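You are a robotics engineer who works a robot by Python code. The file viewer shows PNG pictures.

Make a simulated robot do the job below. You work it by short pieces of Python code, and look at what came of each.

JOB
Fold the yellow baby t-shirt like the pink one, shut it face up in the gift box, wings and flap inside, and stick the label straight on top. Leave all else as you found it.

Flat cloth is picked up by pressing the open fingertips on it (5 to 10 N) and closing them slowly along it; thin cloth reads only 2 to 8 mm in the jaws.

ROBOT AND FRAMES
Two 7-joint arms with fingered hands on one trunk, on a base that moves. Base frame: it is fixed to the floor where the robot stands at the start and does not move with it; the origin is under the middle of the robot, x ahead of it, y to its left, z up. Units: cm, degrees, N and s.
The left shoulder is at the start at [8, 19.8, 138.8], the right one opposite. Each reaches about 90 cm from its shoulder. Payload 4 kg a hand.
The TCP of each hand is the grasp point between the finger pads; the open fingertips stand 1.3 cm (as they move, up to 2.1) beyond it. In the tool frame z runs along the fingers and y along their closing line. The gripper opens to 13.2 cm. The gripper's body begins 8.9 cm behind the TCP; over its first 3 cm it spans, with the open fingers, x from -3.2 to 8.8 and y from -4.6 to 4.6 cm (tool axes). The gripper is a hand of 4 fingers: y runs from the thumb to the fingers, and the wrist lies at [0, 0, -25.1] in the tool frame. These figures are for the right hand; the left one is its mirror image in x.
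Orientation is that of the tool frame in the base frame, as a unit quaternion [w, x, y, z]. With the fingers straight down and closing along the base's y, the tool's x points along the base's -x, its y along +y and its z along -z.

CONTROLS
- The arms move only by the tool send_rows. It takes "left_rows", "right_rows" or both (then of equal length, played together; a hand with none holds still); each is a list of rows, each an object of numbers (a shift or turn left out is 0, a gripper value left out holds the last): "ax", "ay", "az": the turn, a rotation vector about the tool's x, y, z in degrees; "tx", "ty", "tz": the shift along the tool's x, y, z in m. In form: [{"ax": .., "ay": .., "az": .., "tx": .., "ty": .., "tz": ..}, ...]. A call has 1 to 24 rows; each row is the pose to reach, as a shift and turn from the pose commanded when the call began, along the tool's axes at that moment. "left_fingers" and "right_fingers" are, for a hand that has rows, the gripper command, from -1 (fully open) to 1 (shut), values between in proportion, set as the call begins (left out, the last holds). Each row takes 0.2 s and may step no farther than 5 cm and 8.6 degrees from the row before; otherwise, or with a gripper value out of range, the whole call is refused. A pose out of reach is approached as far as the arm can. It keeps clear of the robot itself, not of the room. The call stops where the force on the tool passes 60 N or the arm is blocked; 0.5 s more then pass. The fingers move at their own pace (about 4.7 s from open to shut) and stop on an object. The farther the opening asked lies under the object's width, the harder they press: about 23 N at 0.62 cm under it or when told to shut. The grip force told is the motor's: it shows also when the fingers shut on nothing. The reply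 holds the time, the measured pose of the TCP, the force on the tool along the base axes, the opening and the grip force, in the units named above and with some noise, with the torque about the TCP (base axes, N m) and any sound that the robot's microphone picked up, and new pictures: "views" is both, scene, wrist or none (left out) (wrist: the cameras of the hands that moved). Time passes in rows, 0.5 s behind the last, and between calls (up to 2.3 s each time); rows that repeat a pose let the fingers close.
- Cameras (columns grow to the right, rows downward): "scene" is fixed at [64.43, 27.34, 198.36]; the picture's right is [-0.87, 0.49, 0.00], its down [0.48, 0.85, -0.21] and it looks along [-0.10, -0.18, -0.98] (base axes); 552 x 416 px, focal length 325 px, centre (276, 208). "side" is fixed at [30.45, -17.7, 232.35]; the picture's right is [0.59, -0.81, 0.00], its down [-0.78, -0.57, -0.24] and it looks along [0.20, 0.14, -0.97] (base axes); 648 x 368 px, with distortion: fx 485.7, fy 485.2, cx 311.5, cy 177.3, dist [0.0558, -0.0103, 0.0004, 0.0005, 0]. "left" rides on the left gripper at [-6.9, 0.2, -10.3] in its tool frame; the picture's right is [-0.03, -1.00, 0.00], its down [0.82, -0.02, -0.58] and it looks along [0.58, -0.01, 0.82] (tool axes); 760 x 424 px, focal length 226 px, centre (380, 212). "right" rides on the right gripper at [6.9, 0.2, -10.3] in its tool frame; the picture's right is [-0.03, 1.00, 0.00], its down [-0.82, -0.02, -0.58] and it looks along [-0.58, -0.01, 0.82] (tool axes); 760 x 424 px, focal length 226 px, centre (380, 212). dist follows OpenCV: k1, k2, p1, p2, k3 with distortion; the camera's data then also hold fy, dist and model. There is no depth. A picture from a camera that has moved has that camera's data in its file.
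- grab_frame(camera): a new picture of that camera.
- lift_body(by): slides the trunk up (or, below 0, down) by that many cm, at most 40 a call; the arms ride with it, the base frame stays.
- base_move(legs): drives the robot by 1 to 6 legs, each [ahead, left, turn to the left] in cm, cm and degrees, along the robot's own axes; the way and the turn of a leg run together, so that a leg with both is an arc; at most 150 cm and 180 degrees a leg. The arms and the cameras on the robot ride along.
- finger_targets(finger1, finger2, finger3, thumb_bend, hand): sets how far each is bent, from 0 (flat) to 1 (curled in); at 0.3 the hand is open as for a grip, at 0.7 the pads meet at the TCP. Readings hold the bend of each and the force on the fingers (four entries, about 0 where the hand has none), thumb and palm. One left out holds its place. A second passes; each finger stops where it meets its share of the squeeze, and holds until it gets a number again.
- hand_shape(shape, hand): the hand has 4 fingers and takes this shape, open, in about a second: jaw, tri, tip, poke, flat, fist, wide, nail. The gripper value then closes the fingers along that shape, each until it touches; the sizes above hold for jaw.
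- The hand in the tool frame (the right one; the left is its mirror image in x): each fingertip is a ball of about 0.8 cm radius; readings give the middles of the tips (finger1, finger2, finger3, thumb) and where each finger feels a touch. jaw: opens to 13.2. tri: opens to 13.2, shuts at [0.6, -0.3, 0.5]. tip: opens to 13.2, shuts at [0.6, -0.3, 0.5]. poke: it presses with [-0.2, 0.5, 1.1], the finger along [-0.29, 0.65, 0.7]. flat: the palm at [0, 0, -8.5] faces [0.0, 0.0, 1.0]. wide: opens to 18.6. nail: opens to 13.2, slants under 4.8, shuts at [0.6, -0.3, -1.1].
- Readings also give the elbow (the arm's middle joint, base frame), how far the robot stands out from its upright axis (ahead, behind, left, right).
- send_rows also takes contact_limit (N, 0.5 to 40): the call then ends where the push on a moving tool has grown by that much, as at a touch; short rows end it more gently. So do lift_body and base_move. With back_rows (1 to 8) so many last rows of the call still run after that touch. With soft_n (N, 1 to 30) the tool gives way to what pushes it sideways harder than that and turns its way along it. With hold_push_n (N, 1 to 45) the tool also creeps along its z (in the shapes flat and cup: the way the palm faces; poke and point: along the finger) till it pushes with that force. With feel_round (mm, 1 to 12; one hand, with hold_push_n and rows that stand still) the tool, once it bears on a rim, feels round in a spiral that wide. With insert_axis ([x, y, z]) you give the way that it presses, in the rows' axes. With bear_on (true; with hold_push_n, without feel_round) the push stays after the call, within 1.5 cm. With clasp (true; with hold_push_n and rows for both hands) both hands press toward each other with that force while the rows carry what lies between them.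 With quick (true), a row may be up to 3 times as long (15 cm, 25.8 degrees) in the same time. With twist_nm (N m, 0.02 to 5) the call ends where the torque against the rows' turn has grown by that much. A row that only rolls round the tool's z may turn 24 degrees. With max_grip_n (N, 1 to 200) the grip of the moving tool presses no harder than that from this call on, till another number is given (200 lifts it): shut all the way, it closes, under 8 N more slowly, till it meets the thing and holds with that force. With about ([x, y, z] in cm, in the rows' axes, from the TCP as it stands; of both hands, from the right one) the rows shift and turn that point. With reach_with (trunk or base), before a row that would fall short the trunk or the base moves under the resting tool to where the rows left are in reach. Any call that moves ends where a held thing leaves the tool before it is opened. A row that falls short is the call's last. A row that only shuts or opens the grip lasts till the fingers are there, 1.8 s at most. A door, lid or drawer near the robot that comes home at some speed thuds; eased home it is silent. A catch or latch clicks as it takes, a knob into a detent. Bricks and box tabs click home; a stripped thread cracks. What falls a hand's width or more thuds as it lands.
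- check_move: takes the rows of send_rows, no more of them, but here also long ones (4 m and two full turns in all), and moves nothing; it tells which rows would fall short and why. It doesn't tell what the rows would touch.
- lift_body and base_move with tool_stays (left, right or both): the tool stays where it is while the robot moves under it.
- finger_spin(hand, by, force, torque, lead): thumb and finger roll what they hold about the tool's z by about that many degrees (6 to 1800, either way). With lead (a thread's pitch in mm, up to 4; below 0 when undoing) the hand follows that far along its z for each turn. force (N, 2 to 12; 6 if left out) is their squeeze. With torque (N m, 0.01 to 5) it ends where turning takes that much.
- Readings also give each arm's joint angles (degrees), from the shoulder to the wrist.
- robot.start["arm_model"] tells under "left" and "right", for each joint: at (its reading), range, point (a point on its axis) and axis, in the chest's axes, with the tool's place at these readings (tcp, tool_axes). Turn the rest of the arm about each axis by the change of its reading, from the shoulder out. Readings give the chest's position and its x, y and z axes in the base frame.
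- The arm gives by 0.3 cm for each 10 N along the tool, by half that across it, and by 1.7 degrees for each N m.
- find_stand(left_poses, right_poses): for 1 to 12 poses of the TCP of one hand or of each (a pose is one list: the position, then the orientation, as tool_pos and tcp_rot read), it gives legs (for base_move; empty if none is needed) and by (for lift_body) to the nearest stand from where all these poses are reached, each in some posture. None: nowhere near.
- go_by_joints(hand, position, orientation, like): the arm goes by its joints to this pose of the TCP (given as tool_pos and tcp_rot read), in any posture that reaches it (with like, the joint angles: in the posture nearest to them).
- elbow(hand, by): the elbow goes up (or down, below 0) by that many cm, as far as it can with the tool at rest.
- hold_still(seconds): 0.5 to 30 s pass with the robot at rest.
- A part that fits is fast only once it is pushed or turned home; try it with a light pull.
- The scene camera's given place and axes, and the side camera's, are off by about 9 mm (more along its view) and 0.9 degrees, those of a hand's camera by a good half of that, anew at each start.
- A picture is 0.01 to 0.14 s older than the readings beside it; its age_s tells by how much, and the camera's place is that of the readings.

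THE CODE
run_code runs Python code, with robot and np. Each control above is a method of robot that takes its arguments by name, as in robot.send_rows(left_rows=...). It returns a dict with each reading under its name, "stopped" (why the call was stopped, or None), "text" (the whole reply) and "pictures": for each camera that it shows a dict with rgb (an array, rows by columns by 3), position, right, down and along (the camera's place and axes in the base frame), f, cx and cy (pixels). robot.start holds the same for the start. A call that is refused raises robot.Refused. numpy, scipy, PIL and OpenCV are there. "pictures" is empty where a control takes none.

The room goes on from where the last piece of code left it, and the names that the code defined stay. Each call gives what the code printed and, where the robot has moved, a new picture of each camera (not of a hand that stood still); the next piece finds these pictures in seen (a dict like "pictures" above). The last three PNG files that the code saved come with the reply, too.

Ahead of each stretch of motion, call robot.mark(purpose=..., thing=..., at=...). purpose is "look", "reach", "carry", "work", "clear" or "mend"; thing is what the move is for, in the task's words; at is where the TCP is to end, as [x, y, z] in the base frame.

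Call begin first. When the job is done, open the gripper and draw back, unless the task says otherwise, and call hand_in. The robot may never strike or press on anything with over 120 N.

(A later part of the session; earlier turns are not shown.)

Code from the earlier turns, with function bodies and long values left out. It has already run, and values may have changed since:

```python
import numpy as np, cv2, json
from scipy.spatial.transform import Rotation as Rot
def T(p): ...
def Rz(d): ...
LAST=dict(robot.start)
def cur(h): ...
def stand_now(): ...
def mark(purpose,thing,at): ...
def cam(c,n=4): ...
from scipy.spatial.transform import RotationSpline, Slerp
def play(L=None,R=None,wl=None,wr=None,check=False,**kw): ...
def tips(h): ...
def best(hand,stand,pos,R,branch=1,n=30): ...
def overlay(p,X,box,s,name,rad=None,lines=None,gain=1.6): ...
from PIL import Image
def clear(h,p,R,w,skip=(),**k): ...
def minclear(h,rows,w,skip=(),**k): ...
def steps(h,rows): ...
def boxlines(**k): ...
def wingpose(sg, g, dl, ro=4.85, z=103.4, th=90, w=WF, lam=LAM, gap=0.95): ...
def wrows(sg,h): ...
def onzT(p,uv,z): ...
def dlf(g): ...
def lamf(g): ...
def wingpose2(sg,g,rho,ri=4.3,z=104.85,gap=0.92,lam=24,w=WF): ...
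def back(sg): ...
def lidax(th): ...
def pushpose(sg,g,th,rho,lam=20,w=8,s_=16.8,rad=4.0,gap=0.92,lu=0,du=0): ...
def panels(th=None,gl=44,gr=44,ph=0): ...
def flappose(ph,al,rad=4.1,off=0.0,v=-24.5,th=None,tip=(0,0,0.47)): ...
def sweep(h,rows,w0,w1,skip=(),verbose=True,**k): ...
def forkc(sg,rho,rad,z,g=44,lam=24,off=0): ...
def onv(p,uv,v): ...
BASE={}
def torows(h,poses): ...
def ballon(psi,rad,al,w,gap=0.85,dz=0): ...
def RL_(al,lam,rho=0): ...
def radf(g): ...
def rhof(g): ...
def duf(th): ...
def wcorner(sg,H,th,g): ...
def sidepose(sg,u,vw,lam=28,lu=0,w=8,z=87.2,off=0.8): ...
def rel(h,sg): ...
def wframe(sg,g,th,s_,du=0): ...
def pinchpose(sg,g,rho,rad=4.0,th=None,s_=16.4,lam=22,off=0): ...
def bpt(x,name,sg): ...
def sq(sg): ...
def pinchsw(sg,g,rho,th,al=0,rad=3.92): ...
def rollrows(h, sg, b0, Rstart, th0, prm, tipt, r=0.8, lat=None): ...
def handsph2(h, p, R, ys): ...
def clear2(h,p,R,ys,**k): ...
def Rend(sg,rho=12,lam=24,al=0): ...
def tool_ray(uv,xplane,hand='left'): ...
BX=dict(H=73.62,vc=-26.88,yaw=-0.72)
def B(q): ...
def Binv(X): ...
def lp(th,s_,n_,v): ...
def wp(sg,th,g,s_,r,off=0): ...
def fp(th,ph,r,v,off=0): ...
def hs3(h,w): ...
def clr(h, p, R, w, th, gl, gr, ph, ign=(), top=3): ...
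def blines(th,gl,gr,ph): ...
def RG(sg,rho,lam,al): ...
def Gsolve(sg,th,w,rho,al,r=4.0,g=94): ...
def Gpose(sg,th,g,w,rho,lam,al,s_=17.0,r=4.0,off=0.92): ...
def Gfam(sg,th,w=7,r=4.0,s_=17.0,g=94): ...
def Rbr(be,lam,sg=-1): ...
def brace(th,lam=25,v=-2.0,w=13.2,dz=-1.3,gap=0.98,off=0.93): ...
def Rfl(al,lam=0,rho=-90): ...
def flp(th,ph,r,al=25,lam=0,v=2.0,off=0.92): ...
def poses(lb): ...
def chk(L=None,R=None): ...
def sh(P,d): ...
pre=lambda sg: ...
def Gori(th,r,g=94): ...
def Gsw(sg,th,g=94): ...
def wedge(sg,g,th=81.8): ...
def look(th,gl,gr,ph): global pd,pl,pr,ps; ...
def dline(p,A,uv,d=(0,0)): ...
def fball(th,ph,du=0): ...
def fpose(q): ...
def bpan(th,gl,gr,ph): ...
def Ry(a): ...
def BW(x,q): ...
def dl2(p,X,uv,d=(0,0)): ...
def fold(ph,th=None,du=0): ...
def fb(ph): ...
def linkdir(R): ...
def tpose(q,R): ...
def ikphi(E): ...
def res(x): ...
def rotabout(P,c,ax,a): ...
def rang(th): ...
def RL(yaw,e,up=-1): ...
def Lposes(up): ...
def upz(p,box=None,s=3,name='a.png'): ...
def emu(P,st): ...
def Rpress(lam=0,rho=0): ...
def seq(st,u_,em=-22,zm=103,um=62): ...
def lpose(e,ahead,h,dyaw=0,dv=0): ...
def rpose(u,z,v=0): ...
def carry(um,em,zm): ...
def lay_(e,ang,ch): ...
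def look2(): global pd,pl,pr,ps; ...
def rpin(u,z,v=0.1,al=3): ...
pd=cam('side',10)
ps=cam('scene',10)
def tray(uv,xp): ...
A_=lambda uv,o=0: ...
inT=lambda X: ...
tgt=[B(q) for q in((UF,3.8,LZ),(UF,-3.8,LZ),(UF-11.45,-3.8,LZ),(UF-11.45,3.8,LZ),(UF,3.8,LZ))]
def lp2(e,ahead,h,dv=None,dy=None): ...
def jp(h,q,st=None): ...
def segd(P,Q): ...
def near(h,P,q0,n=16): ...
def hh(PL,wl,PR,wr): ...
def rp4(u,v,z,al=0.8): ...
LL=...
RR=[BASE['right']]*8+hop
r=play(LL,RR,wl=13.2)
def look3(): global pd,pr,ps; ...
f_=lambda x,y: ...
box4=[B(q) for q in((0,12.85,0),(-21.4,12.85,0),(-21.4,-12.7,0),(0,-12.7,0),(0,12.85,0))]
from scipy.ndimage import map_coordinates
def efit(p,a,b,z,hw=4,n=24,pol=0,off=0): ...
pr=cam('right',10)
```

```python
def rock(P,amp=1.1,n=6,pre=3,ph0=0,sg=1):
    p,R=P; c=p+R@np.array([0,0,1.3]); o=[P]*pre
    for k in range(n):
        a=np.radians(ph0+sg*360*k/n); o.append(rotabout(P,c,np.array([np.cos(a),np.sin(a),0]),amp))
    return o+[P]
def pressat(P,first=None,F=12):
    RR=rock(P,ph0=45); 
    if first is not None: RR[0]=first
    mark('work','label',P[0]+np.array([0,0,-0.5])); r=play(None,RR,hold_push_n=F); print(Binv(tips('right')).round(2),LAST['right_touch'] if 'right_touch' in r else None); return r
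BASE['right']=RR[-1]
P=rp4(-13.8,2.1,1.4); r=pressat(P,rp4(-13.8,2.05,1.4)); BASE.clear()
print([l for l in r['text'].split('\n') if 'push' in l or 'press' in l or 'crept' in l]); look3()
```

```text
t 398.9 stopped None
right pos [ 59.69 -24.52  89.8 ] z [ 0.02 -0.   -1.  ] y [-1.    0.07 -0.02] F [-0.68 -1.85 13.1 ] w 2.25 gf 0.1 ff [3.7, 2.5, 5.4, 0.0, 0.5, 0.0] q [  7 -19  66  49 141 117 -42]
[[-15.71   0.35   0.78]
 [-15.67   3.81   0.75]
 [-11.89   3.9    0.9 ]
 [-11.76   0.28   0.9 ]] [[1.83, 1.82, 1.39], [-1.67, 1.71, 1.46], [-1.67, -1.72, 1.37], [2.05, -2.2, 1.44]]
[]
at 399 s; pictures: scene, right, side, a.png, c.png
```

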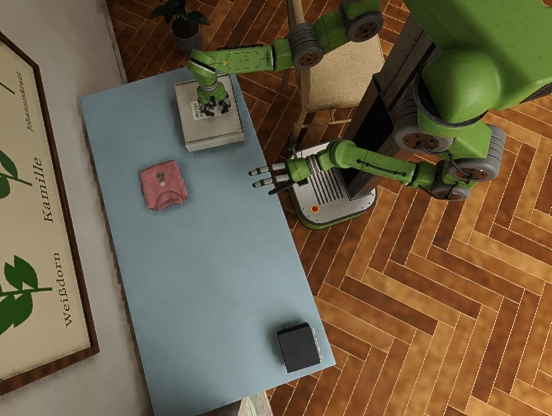

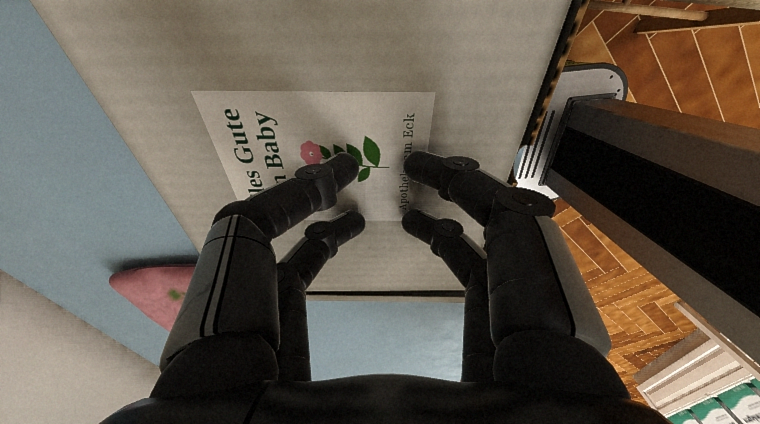

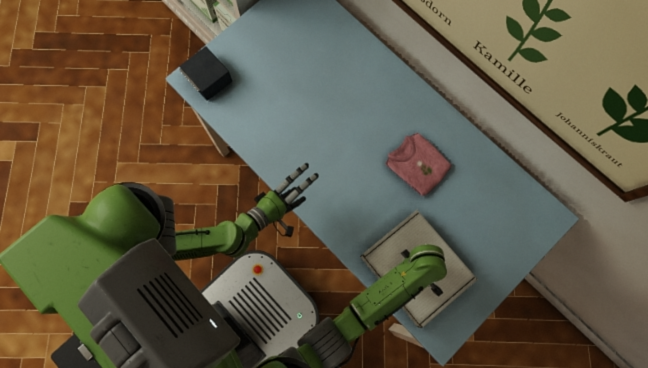

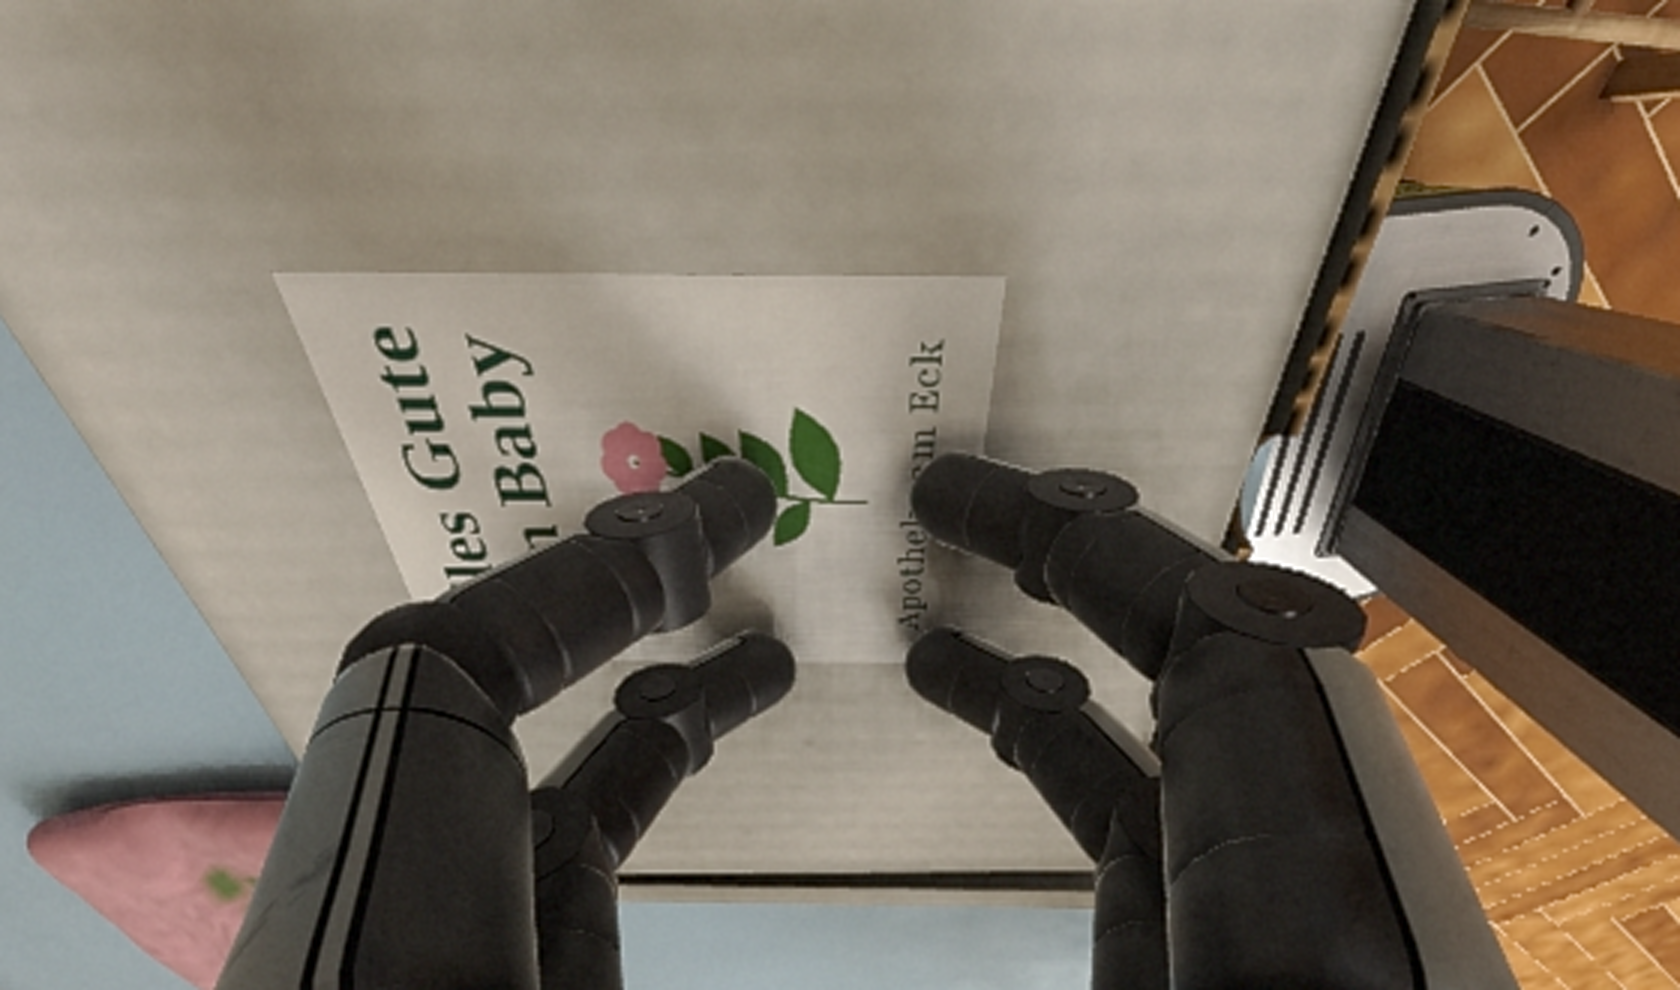

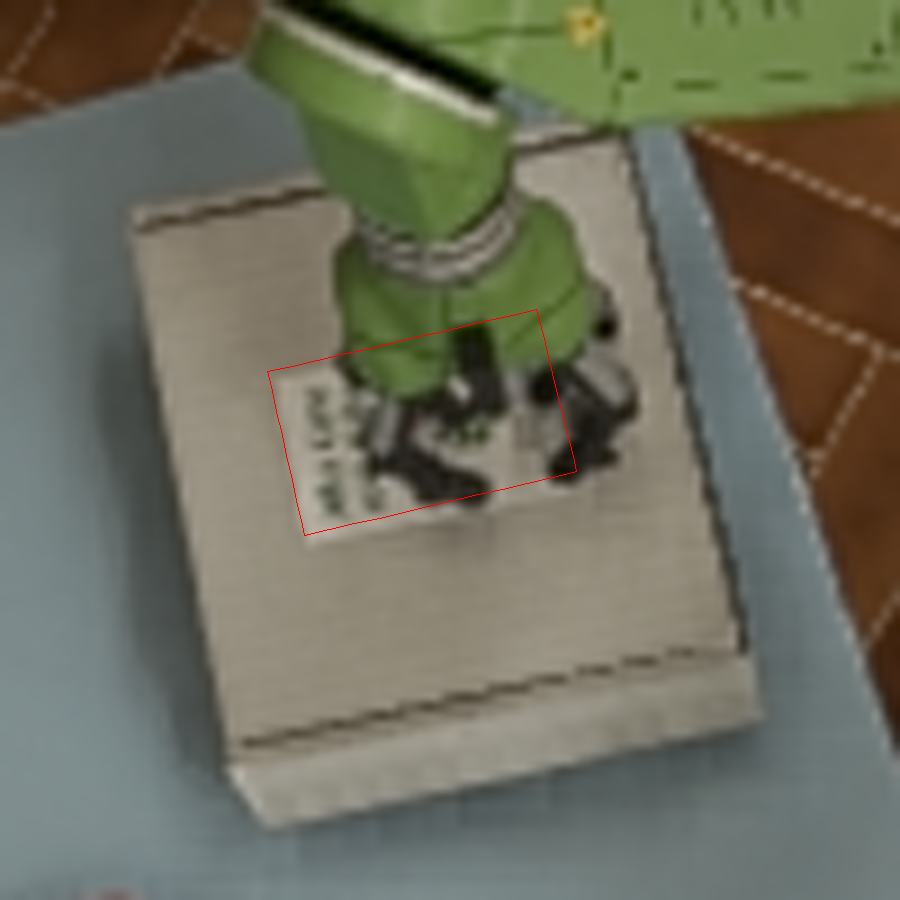

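```python
def hop_press(u,v,zs,n=3):
    pc,Rc_=cur('right'); BASE['right']=(pc+np.array([0,0,-0.5]),Rc_)
    P=rp4(u,v,zs+0.5); top=max(pc[2],P[0][2]-0.5)+1.15
    RR=[(pc+np.array([0,0,0.25]),Rc_),(pc+np.array([0,0,0.85]),Rc_)]
    for k in range(1,n+1):
        s=k/(n+0.6); s=0.5*s+0.5*(3*s*s-2*s**3); q=pc+(P[0]-pc)*s; q[2]=top-(0.15 if k==n else 0); RR.append((q,P[1]))
    RR+=[sh(P,(0,0,0.15)),P]
    c=chk(None,RR)
    if 'short' in c: print(c); return False
    mark('reach','label',P[0]); r=play(None,RR)
    if r['stopped'] is not None: BASE.clear(); return False
    print(Binv(tips('right'))[:,2].round(2))
    BASE['right']=P; r=pressat(P); BASE.clear(); return r['stopped'] is None
ok=hop_press(-13.85,-0.8,0.83,2)
if ok: ok=hop_press(-7.3,-1.0,0.98,4)
look3()
```

```text
t 400.4 stopped None
right pos [ 59.34 -27.48  90.19] z [ 0.01 -0.   -1.  ] y [-1.    0.07 -0.01] F [ 1.47 -0.24  1.4 ] w 2.3 gf 0.1 ff [0.0, 0.1, 0.1, 0.0, 0.1, 0.1] q [ 11 -19  67  48 140 119 -48]
[1.19 1.07 1.26 1.27]
t 402.9 stopped None
right pos [ 59.52 -27.43  89.8 ] z [ 0.02  0.   -1.  ] y [-1.    0.07 -0.02] F [-1.02 -1.1  12.5 ] w 2.15 gf 0.1 ff [4.2, 1.6, 2.5, 0.0, 4.0, 0.0] q [ 11 -18  66  48 141 117 -47]
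[[-15.8   -2.57   0.77]
 [-15.65   1.01   0.76]
 [-12.     0.98   0.82]
 [-11.89  -2.57   0.82]] [[1.84, 1.89, 1.49], [-1.78, 1.89, 1.39], [-1.78, -1.65, 1.4], [1.89, -2.2, 1.34]]
t 404.9 stopped None
right pos [ 65.79 -28.    90.3 ] z [ 0. -0. -1.] y [-1.    0.07 -0.  ] F [ 0.46 -0.32  2.1 ] w 2.4 gf 0.1 ff [0.0, 0.0, 0.0, 0.0, 0.1, 0.0] q [ 10   0  57  38 141 116 -45]
[1.29 1.27 1.25 1.31]
t 407.2 stopped None
right pos [ 66.01 -28.02  89.95] z [ 0.02 -0.   -1.  ] y [-1.    0.07 -0.02] F [ 1.06 -0.22 13.5 ] w 2.2 gf 0.0 ff [1.7, 0.9, 6.5, 0.0, 2.5, 0.1] q [ 10   0  56  38 142 114 -44]
[[-9.21 -2.75  0.91]
 [-9.14  0.87  0.91]
 [-5.44  0.9   0.91]
 [-5.37 -2.79  0.99]] [[1.77, 1.85, 1.53], [-1.97, 1.75, 1.44], [-1.87, -1.64, 1.5], [1.87, -2.18, 1.41]]
at 407 s; pictures: scene, right, side, a.png, c.png
```

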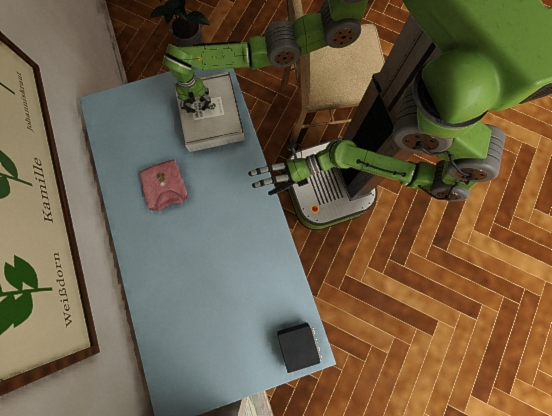

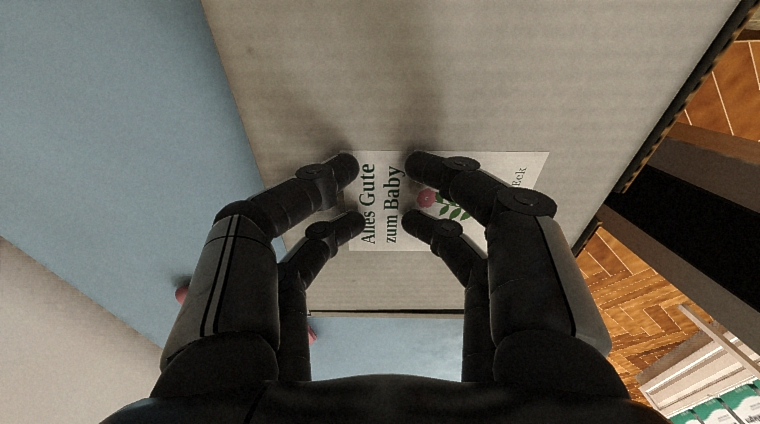

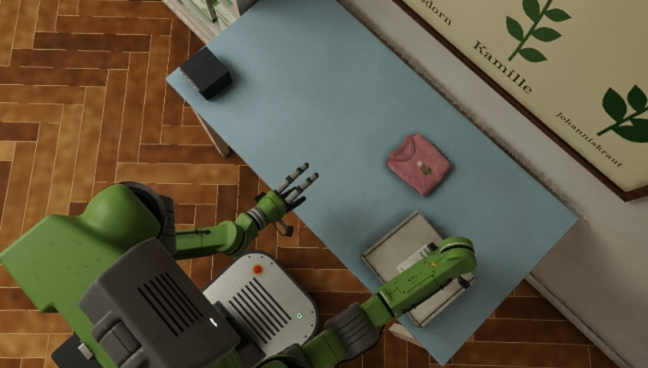

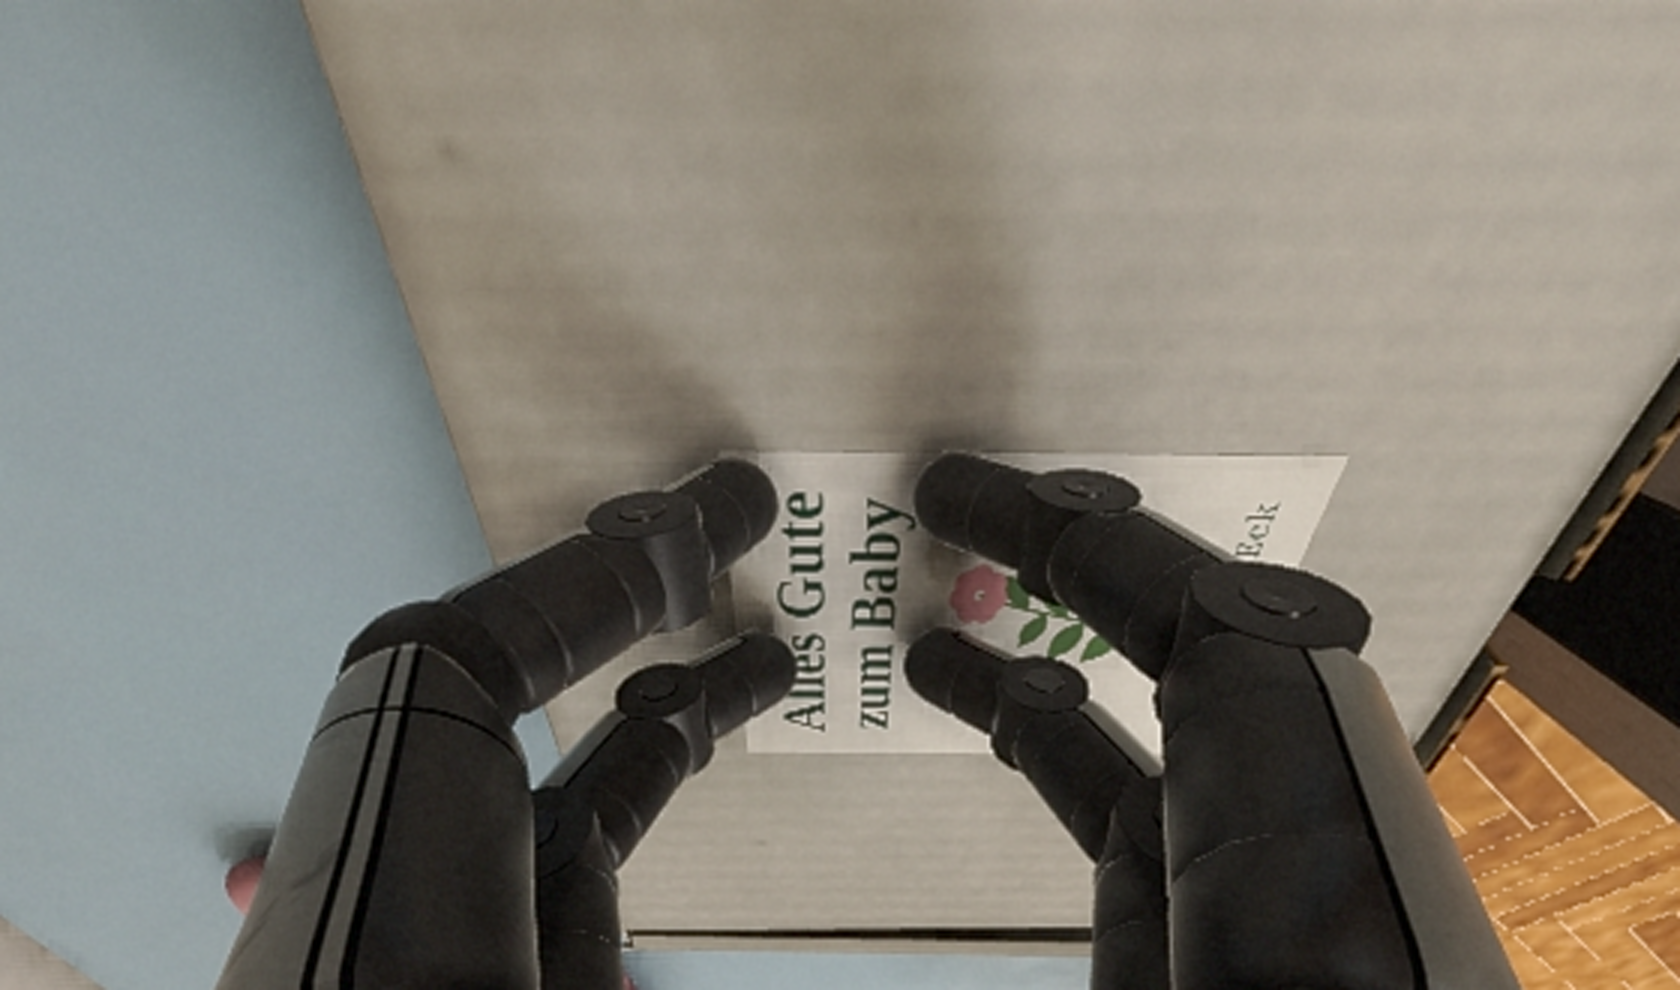

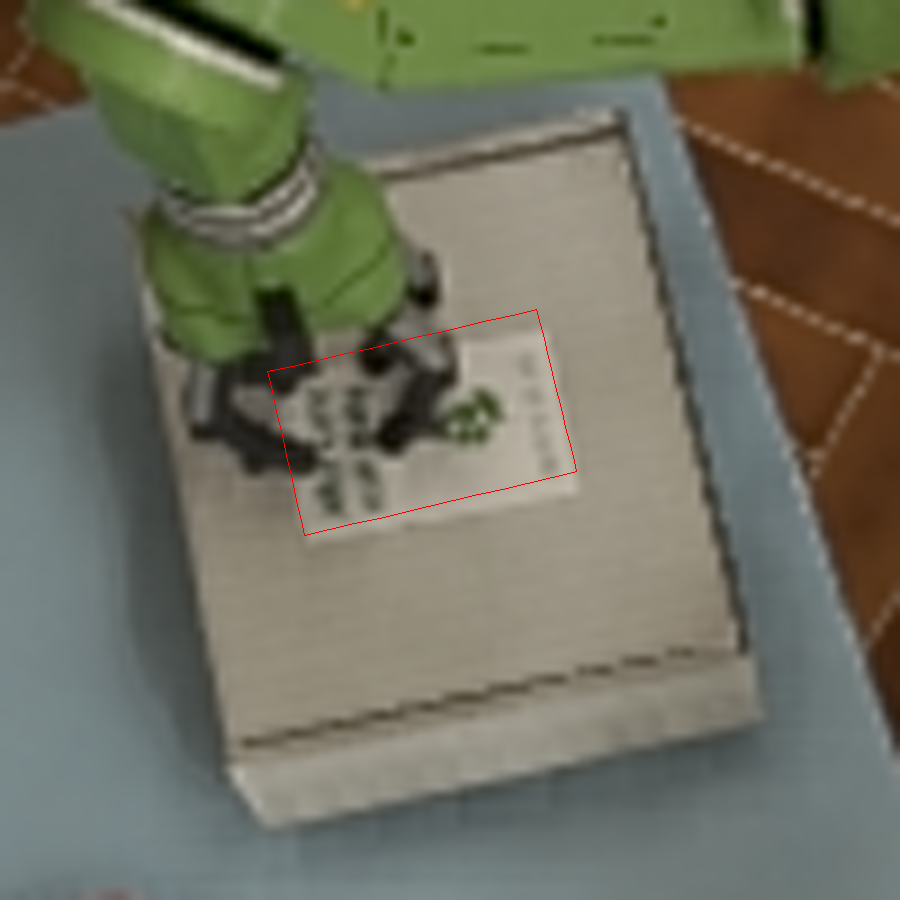

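```python
ok=hop_press(-7.2,1.9,0.98,2)
look3()
pc,Rc_=cur('right')
for end in((56,-40,108),(54,-38,106),(56,-42,112)):
    P=(np.array(end,float),Rz(BX['yaw'])@RG(-1,0,0,0)); print(end,best('right',stand_now(),*P))
```

```text
t 408.8 stopped None
right pos [ 66.07 -25.14  90.35] z [ 0. -0. -1.] y [-1.    0.07 -0.  ] F [ 1.72 -0.5   0.7 ] w 2.27 gf 0.0 ff [0.0, 0.0, 0.0, 0.0, 0.0, 0.0] q [  7   0  56  39 141 116 -42]
[1.37 1.33 1.38 1.33]
t 411.1 stopped None
right pos [ 66.3  -25.2   89.93] z [ 0.02 -0.   -1.  ] y [-1.    0.07 -0.02] F [ 0.79 -2.7  12.9 ] w 2.3 gf 0.0 ff [0.0, 2.5, 8.6, 0.0, 1.3, 0.1] q [  7   0  55  39 142 115 -41]
[[-9.13  0.1   0.87]
 [-9.03  3.65  0.86]
 [-5.27  3.62  0.92]
 [-5.27  0.13  0.97]] [None, [-1.79, 1.93, 1.41], [-1.75, -1.68, 1.38], [1.78, -2.05, 1.36]]
(56, -40, 108) (4, array([ 29, -15,  91,  40, 112, 157, -93]), array([ 31., -26., 123.]), array([ 56., -40., 133.]))
(54, -38, 106) (4, array([ 28, -24,  91,  49, 113, 156, -91]), array([ 28., -24., 121.]), array([ 54., -38., 131.]))
(56, -42, 112) (-4, array([  31,   -9,   95,   33,  102,  168, -105]), array([ 32., -27., 126.]), array([ 56., -42., 137.]))
at 411 s; pictures: scene, right, side, a.png, c.png
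```

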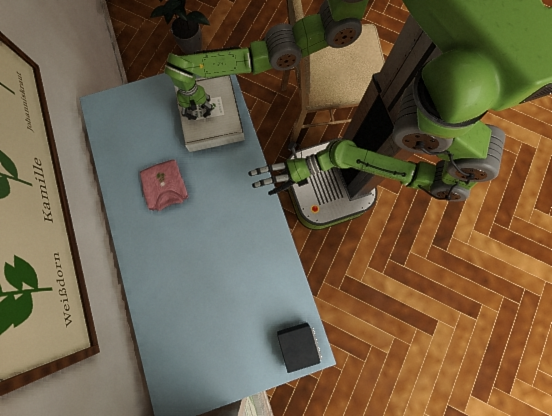

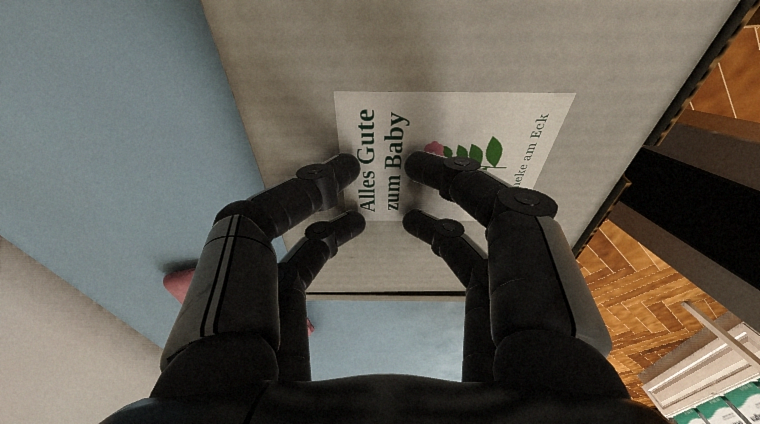

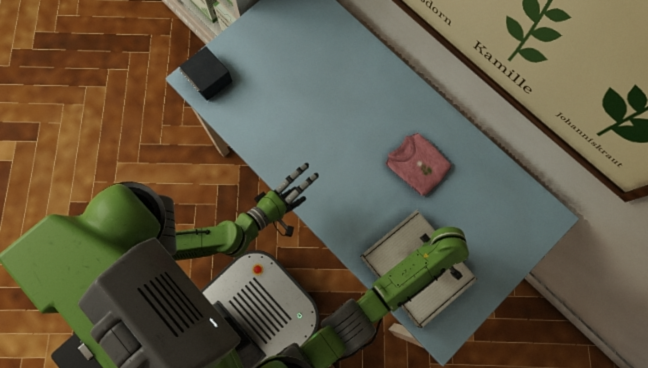

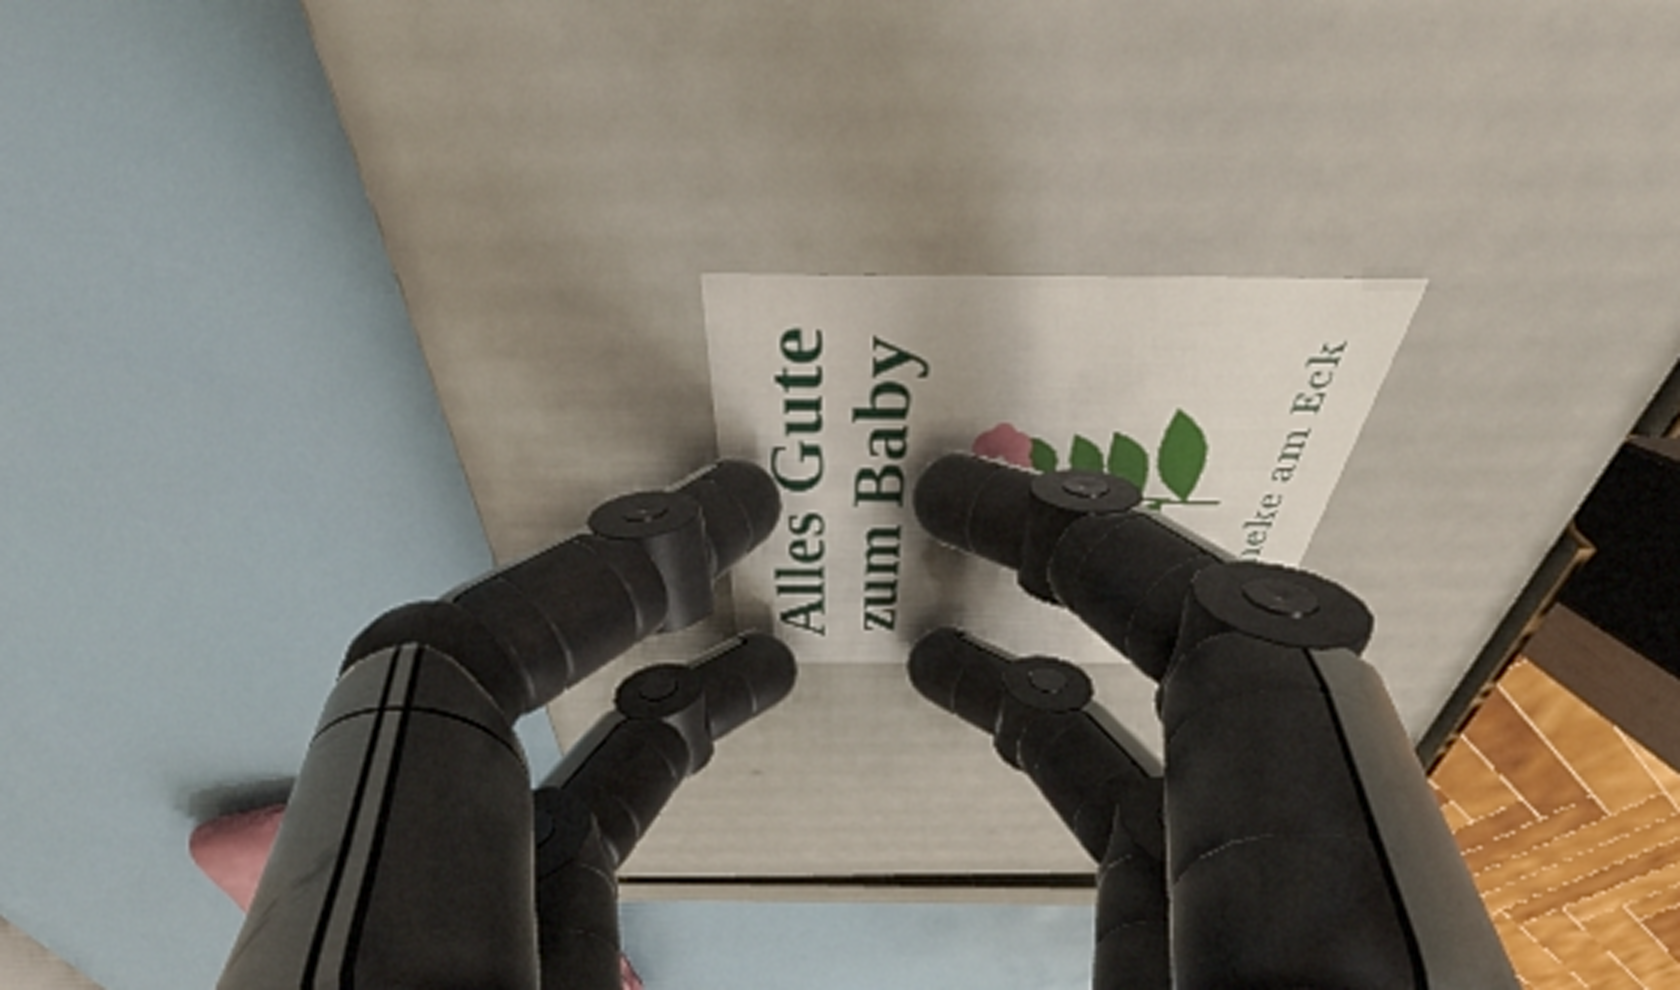

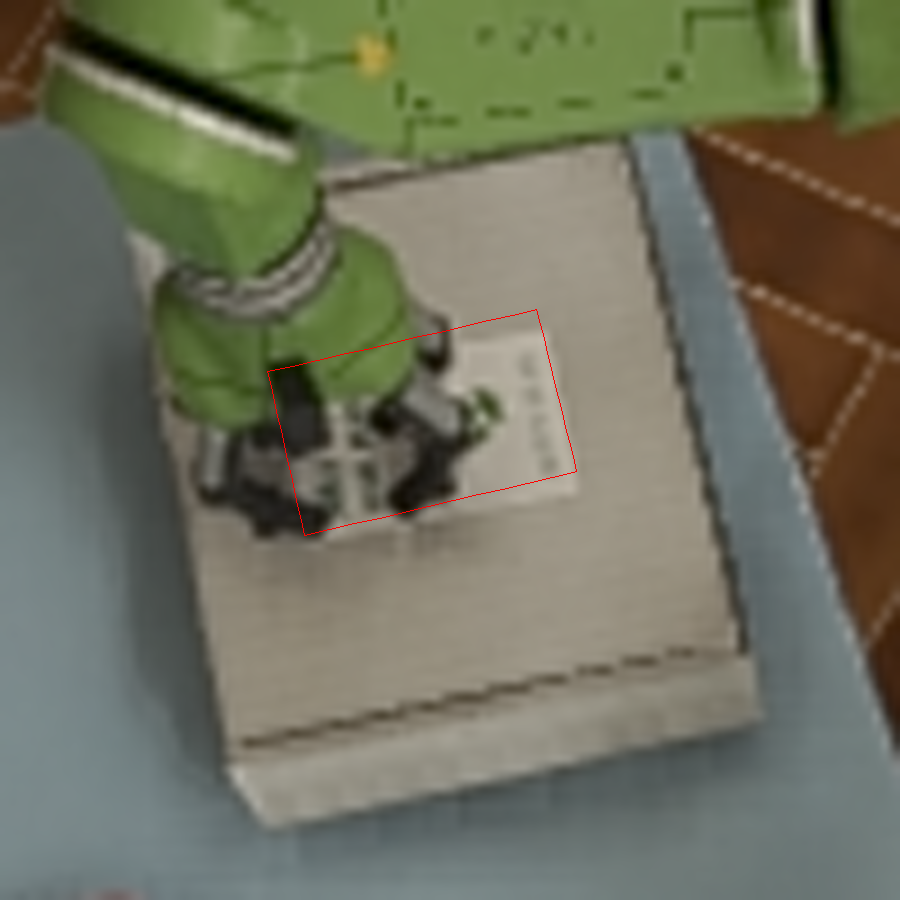

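```python
pc,Rc_=cur('right'); BASE['right']=(pc+np.array([0,0,-0.5]),Rc_)
Re=Rz(BX['yaw'])@RG(-1,0,0,18); end=(np.array([57.,-37,106]),Re)
RR=[(pc+np.array([0,0,1.0]),Rc_),(pc+np.array([0,0,2.6]),Rc_)]
p2=pc+np.array([0,0,2.6]); sl=Slerp([0,1],Rot.from_matrix([Rc_,Re])); N=14
for k in range(1,N+1):
    s=k/N; sz=1-(1-s)**1.7; sx=3*s*s-2*s**3
    RR.append((np.r_[p2[:2]+(end[0][:2]-p2[:2])*sx,p2[2]+(end[0][2]-p2[2])*sz],sl(sx).as_matrix()))
c=chk(None,RR); print(c.split('\n')[0],steps('right',RR),best('right',stand_now(),*end),[clr('right',p,R,min(13.2,2.3+0.6*(i+1)),0,89,89,90,top=1)[0][0] for i,(p,R) in enumerate(RR)])
if 'short' not in c:
    mark('clear','label',end[0]); r=play(None,RR,wr=13.2); BASE.clear()
    pr=cam('right',8); pd=cam('side',8); ps=cam('scene',8)
    overlay(pr,None,(160,30,600,330),3,'a.png',None,None,1.2); overlay(pd,None,(345,195,490,340),7,'b.png',None,None,1.3); overlay(ps,None,(160,60,260,160),9,'c.png',0.8,None,1.3)
```

```text
every row is in reach (np.float64(1.92), np.float64(1.82)) (24, array([ 29, -25,  70,  80, 134, 140, -76]), array([ 26., -23., 115.]), array([ 49., -36., 130.])) [0.99, 2.59, 4.16, 5.63, 6.98, 8.21, 9.33, 10.32, 11.19, 11.95, 12.59, 13.11, 13.53, 13.82, 14.01, 14.06]
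t 414.6 stopped None
right pos [ 56.92 -37.09 105.93] z [ 0.3  -0.02 -0.95] y [-0.95  0.07 -0.3 ] F [1.85 0.43 0.1 ] w 13.18 gf 0.1 ff [0.0, 0.0, 0.0, 0.1, 0.0, 0.0] q [ 30 -34  86  68 140 131 -70]
at 415 s; pictures: scene, right, side, a.png, b.png, c.png
```

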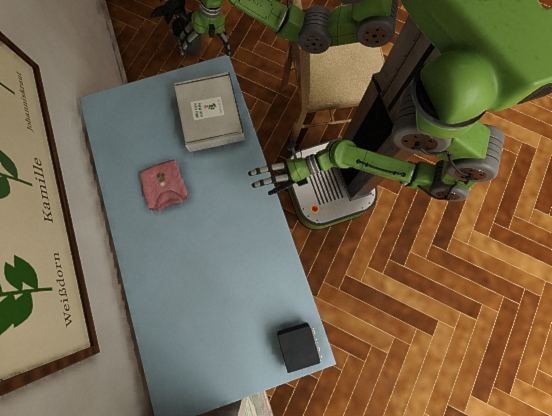

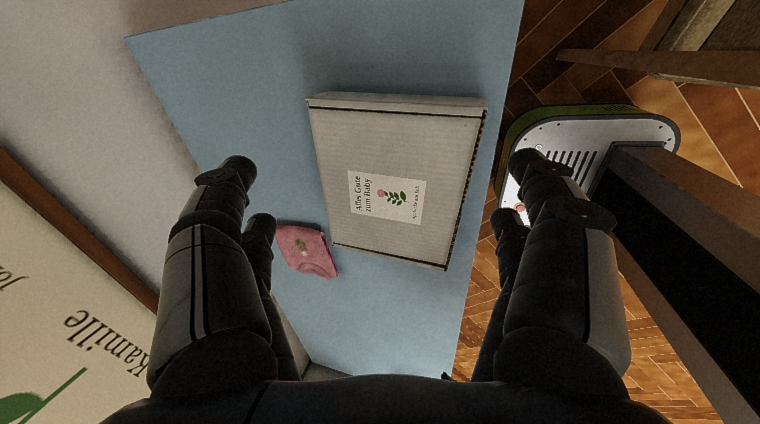

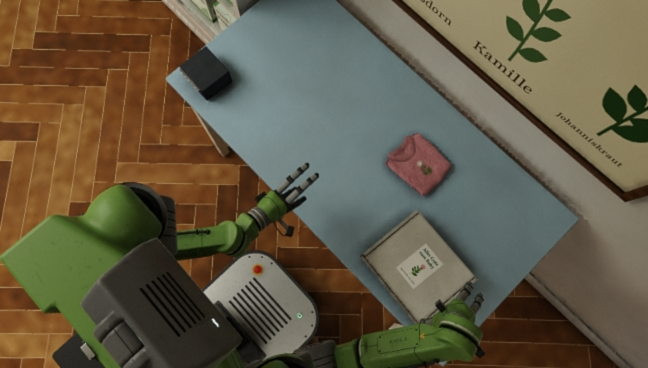

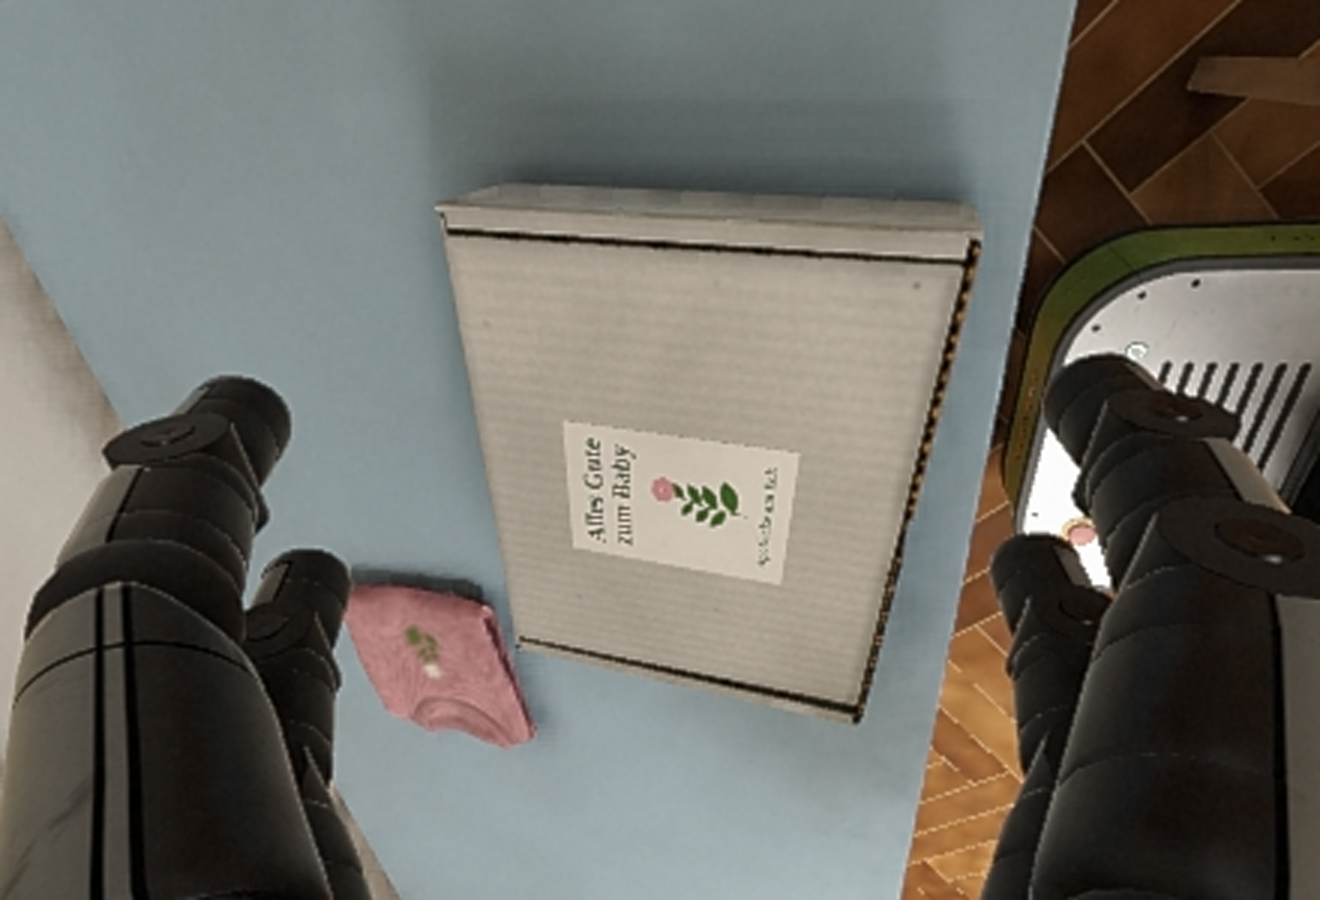

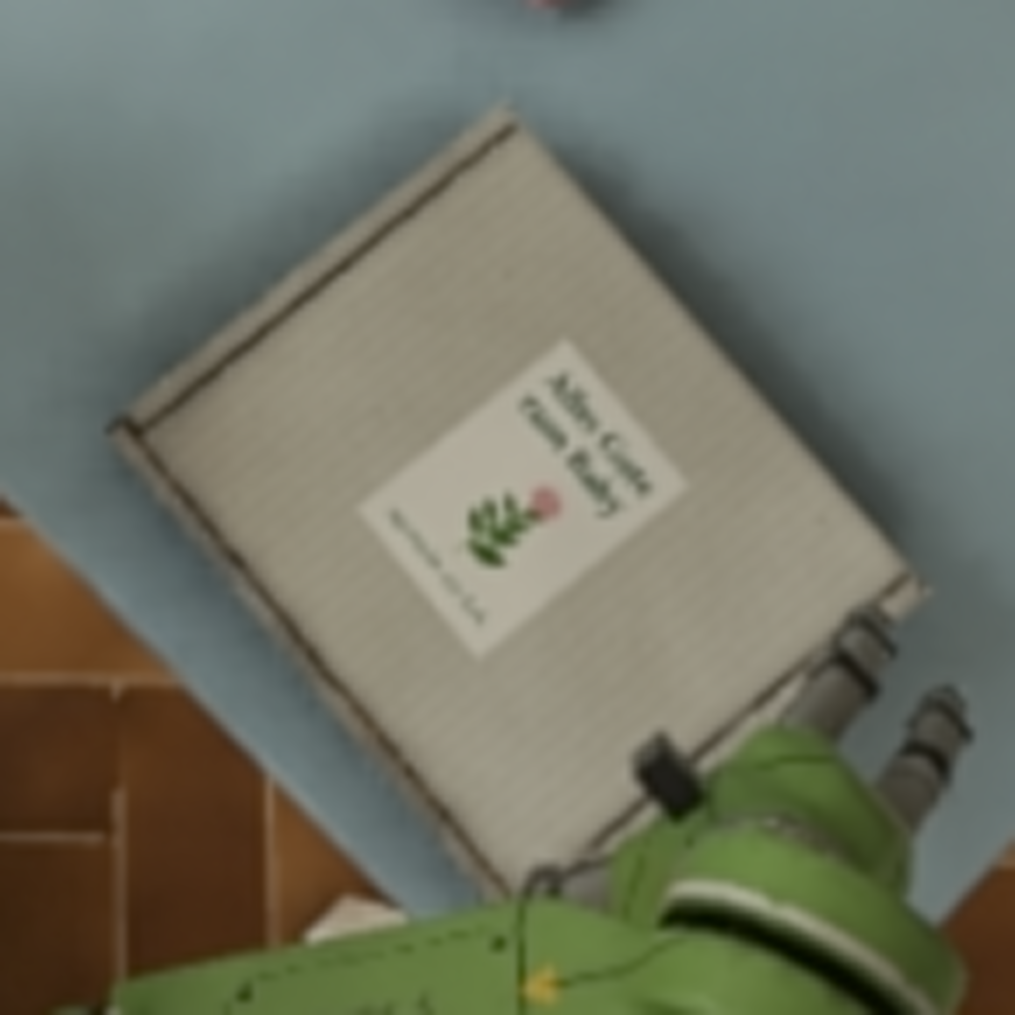

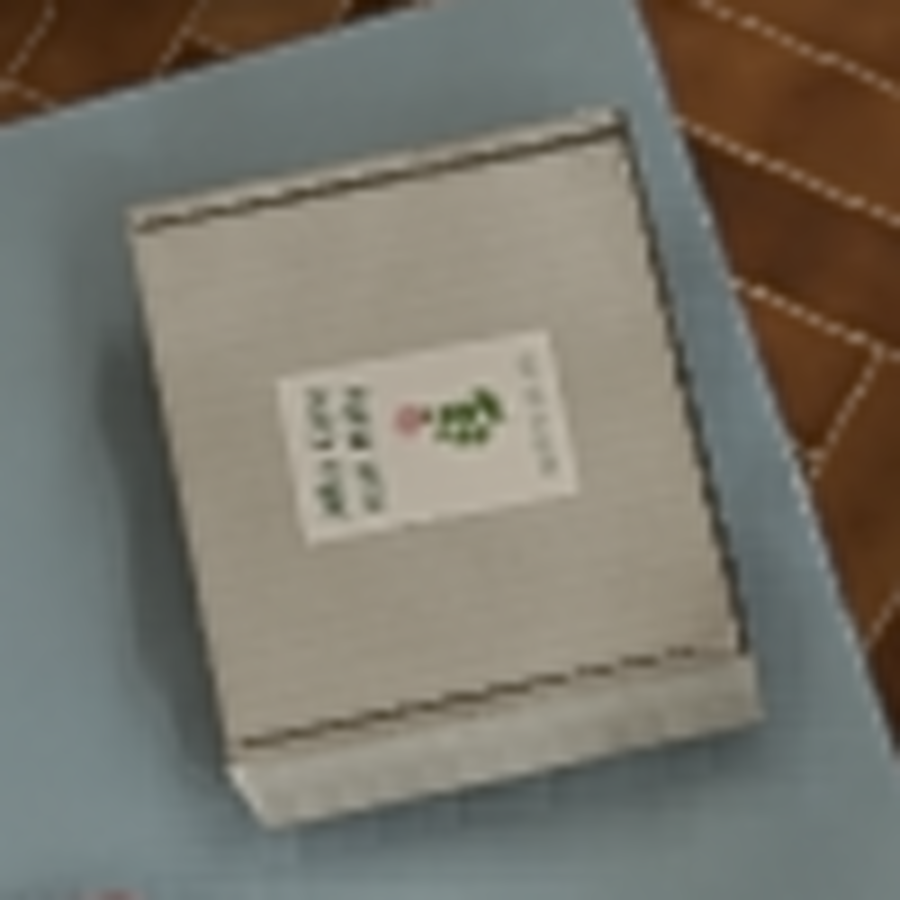

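```python
g_=lambda x,y:(160+x/3-0.5,30+y/3-0.5)
for nm,uvs in(('lab right',[g_(563,420),g_(799,453)]),('lab far',[g_(563,420),g_(574,547)]),('lab near',[g_(799,453),g_(781,584)]),('lab left',[g_(574,547),g_(781,584)]),('rear',[g_(444,240),g_(505,560)]),('left',[g_(540,654),g_(850,722)]),('lid front',[g_(963,270),g_(858,700)])):
    print(nm,efit(pr,*uvs,88.5,hw=2))
print('box centre now',B((-10.7,0.45,0)).round(1),'start about',(74.75-10.7,-26.3))
s0=robot.start['pictures']
Image.fromarray(np.hstack([s0['scene']['rgb'],ps['rgb']])).resize((1656,624),Image.BICUBIC).save('a.png')
Image.fromarray(np.vstack([s0['side']['rgb'],pd['rgb']])).resize((972,1104),Image.BICUBIC).save('b.png')
```

```text
lab right (array([-10.78,  -3.31]), np.float64(-1.33), np.float64(0.025))
lab far (array([-4.76,  0.14]), np.float64(-2.12), np.float64(0.024))
lab near (array([-16.22,   0.36]), np.float64(-2.03), np.float64(0.018))
lab left (array([-9.93,  4.23]), np.float64(-1.0), np.float64(0.004))
rear (array([-0.15, -3.66]), np.float64(-0.4), np.float64(0.043))
left (array([-11.96,  12.77]), np.float64(-0.26), np.float64(0.028))
lid front (array([-21.17,  -1.55]), np.float64(-1.39), np.float64(0.014))
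box centre now [ 62.7 -26.4  88.5] start about (64.05, -26.3)
at 415 s; pictures: a.png, b.png
```

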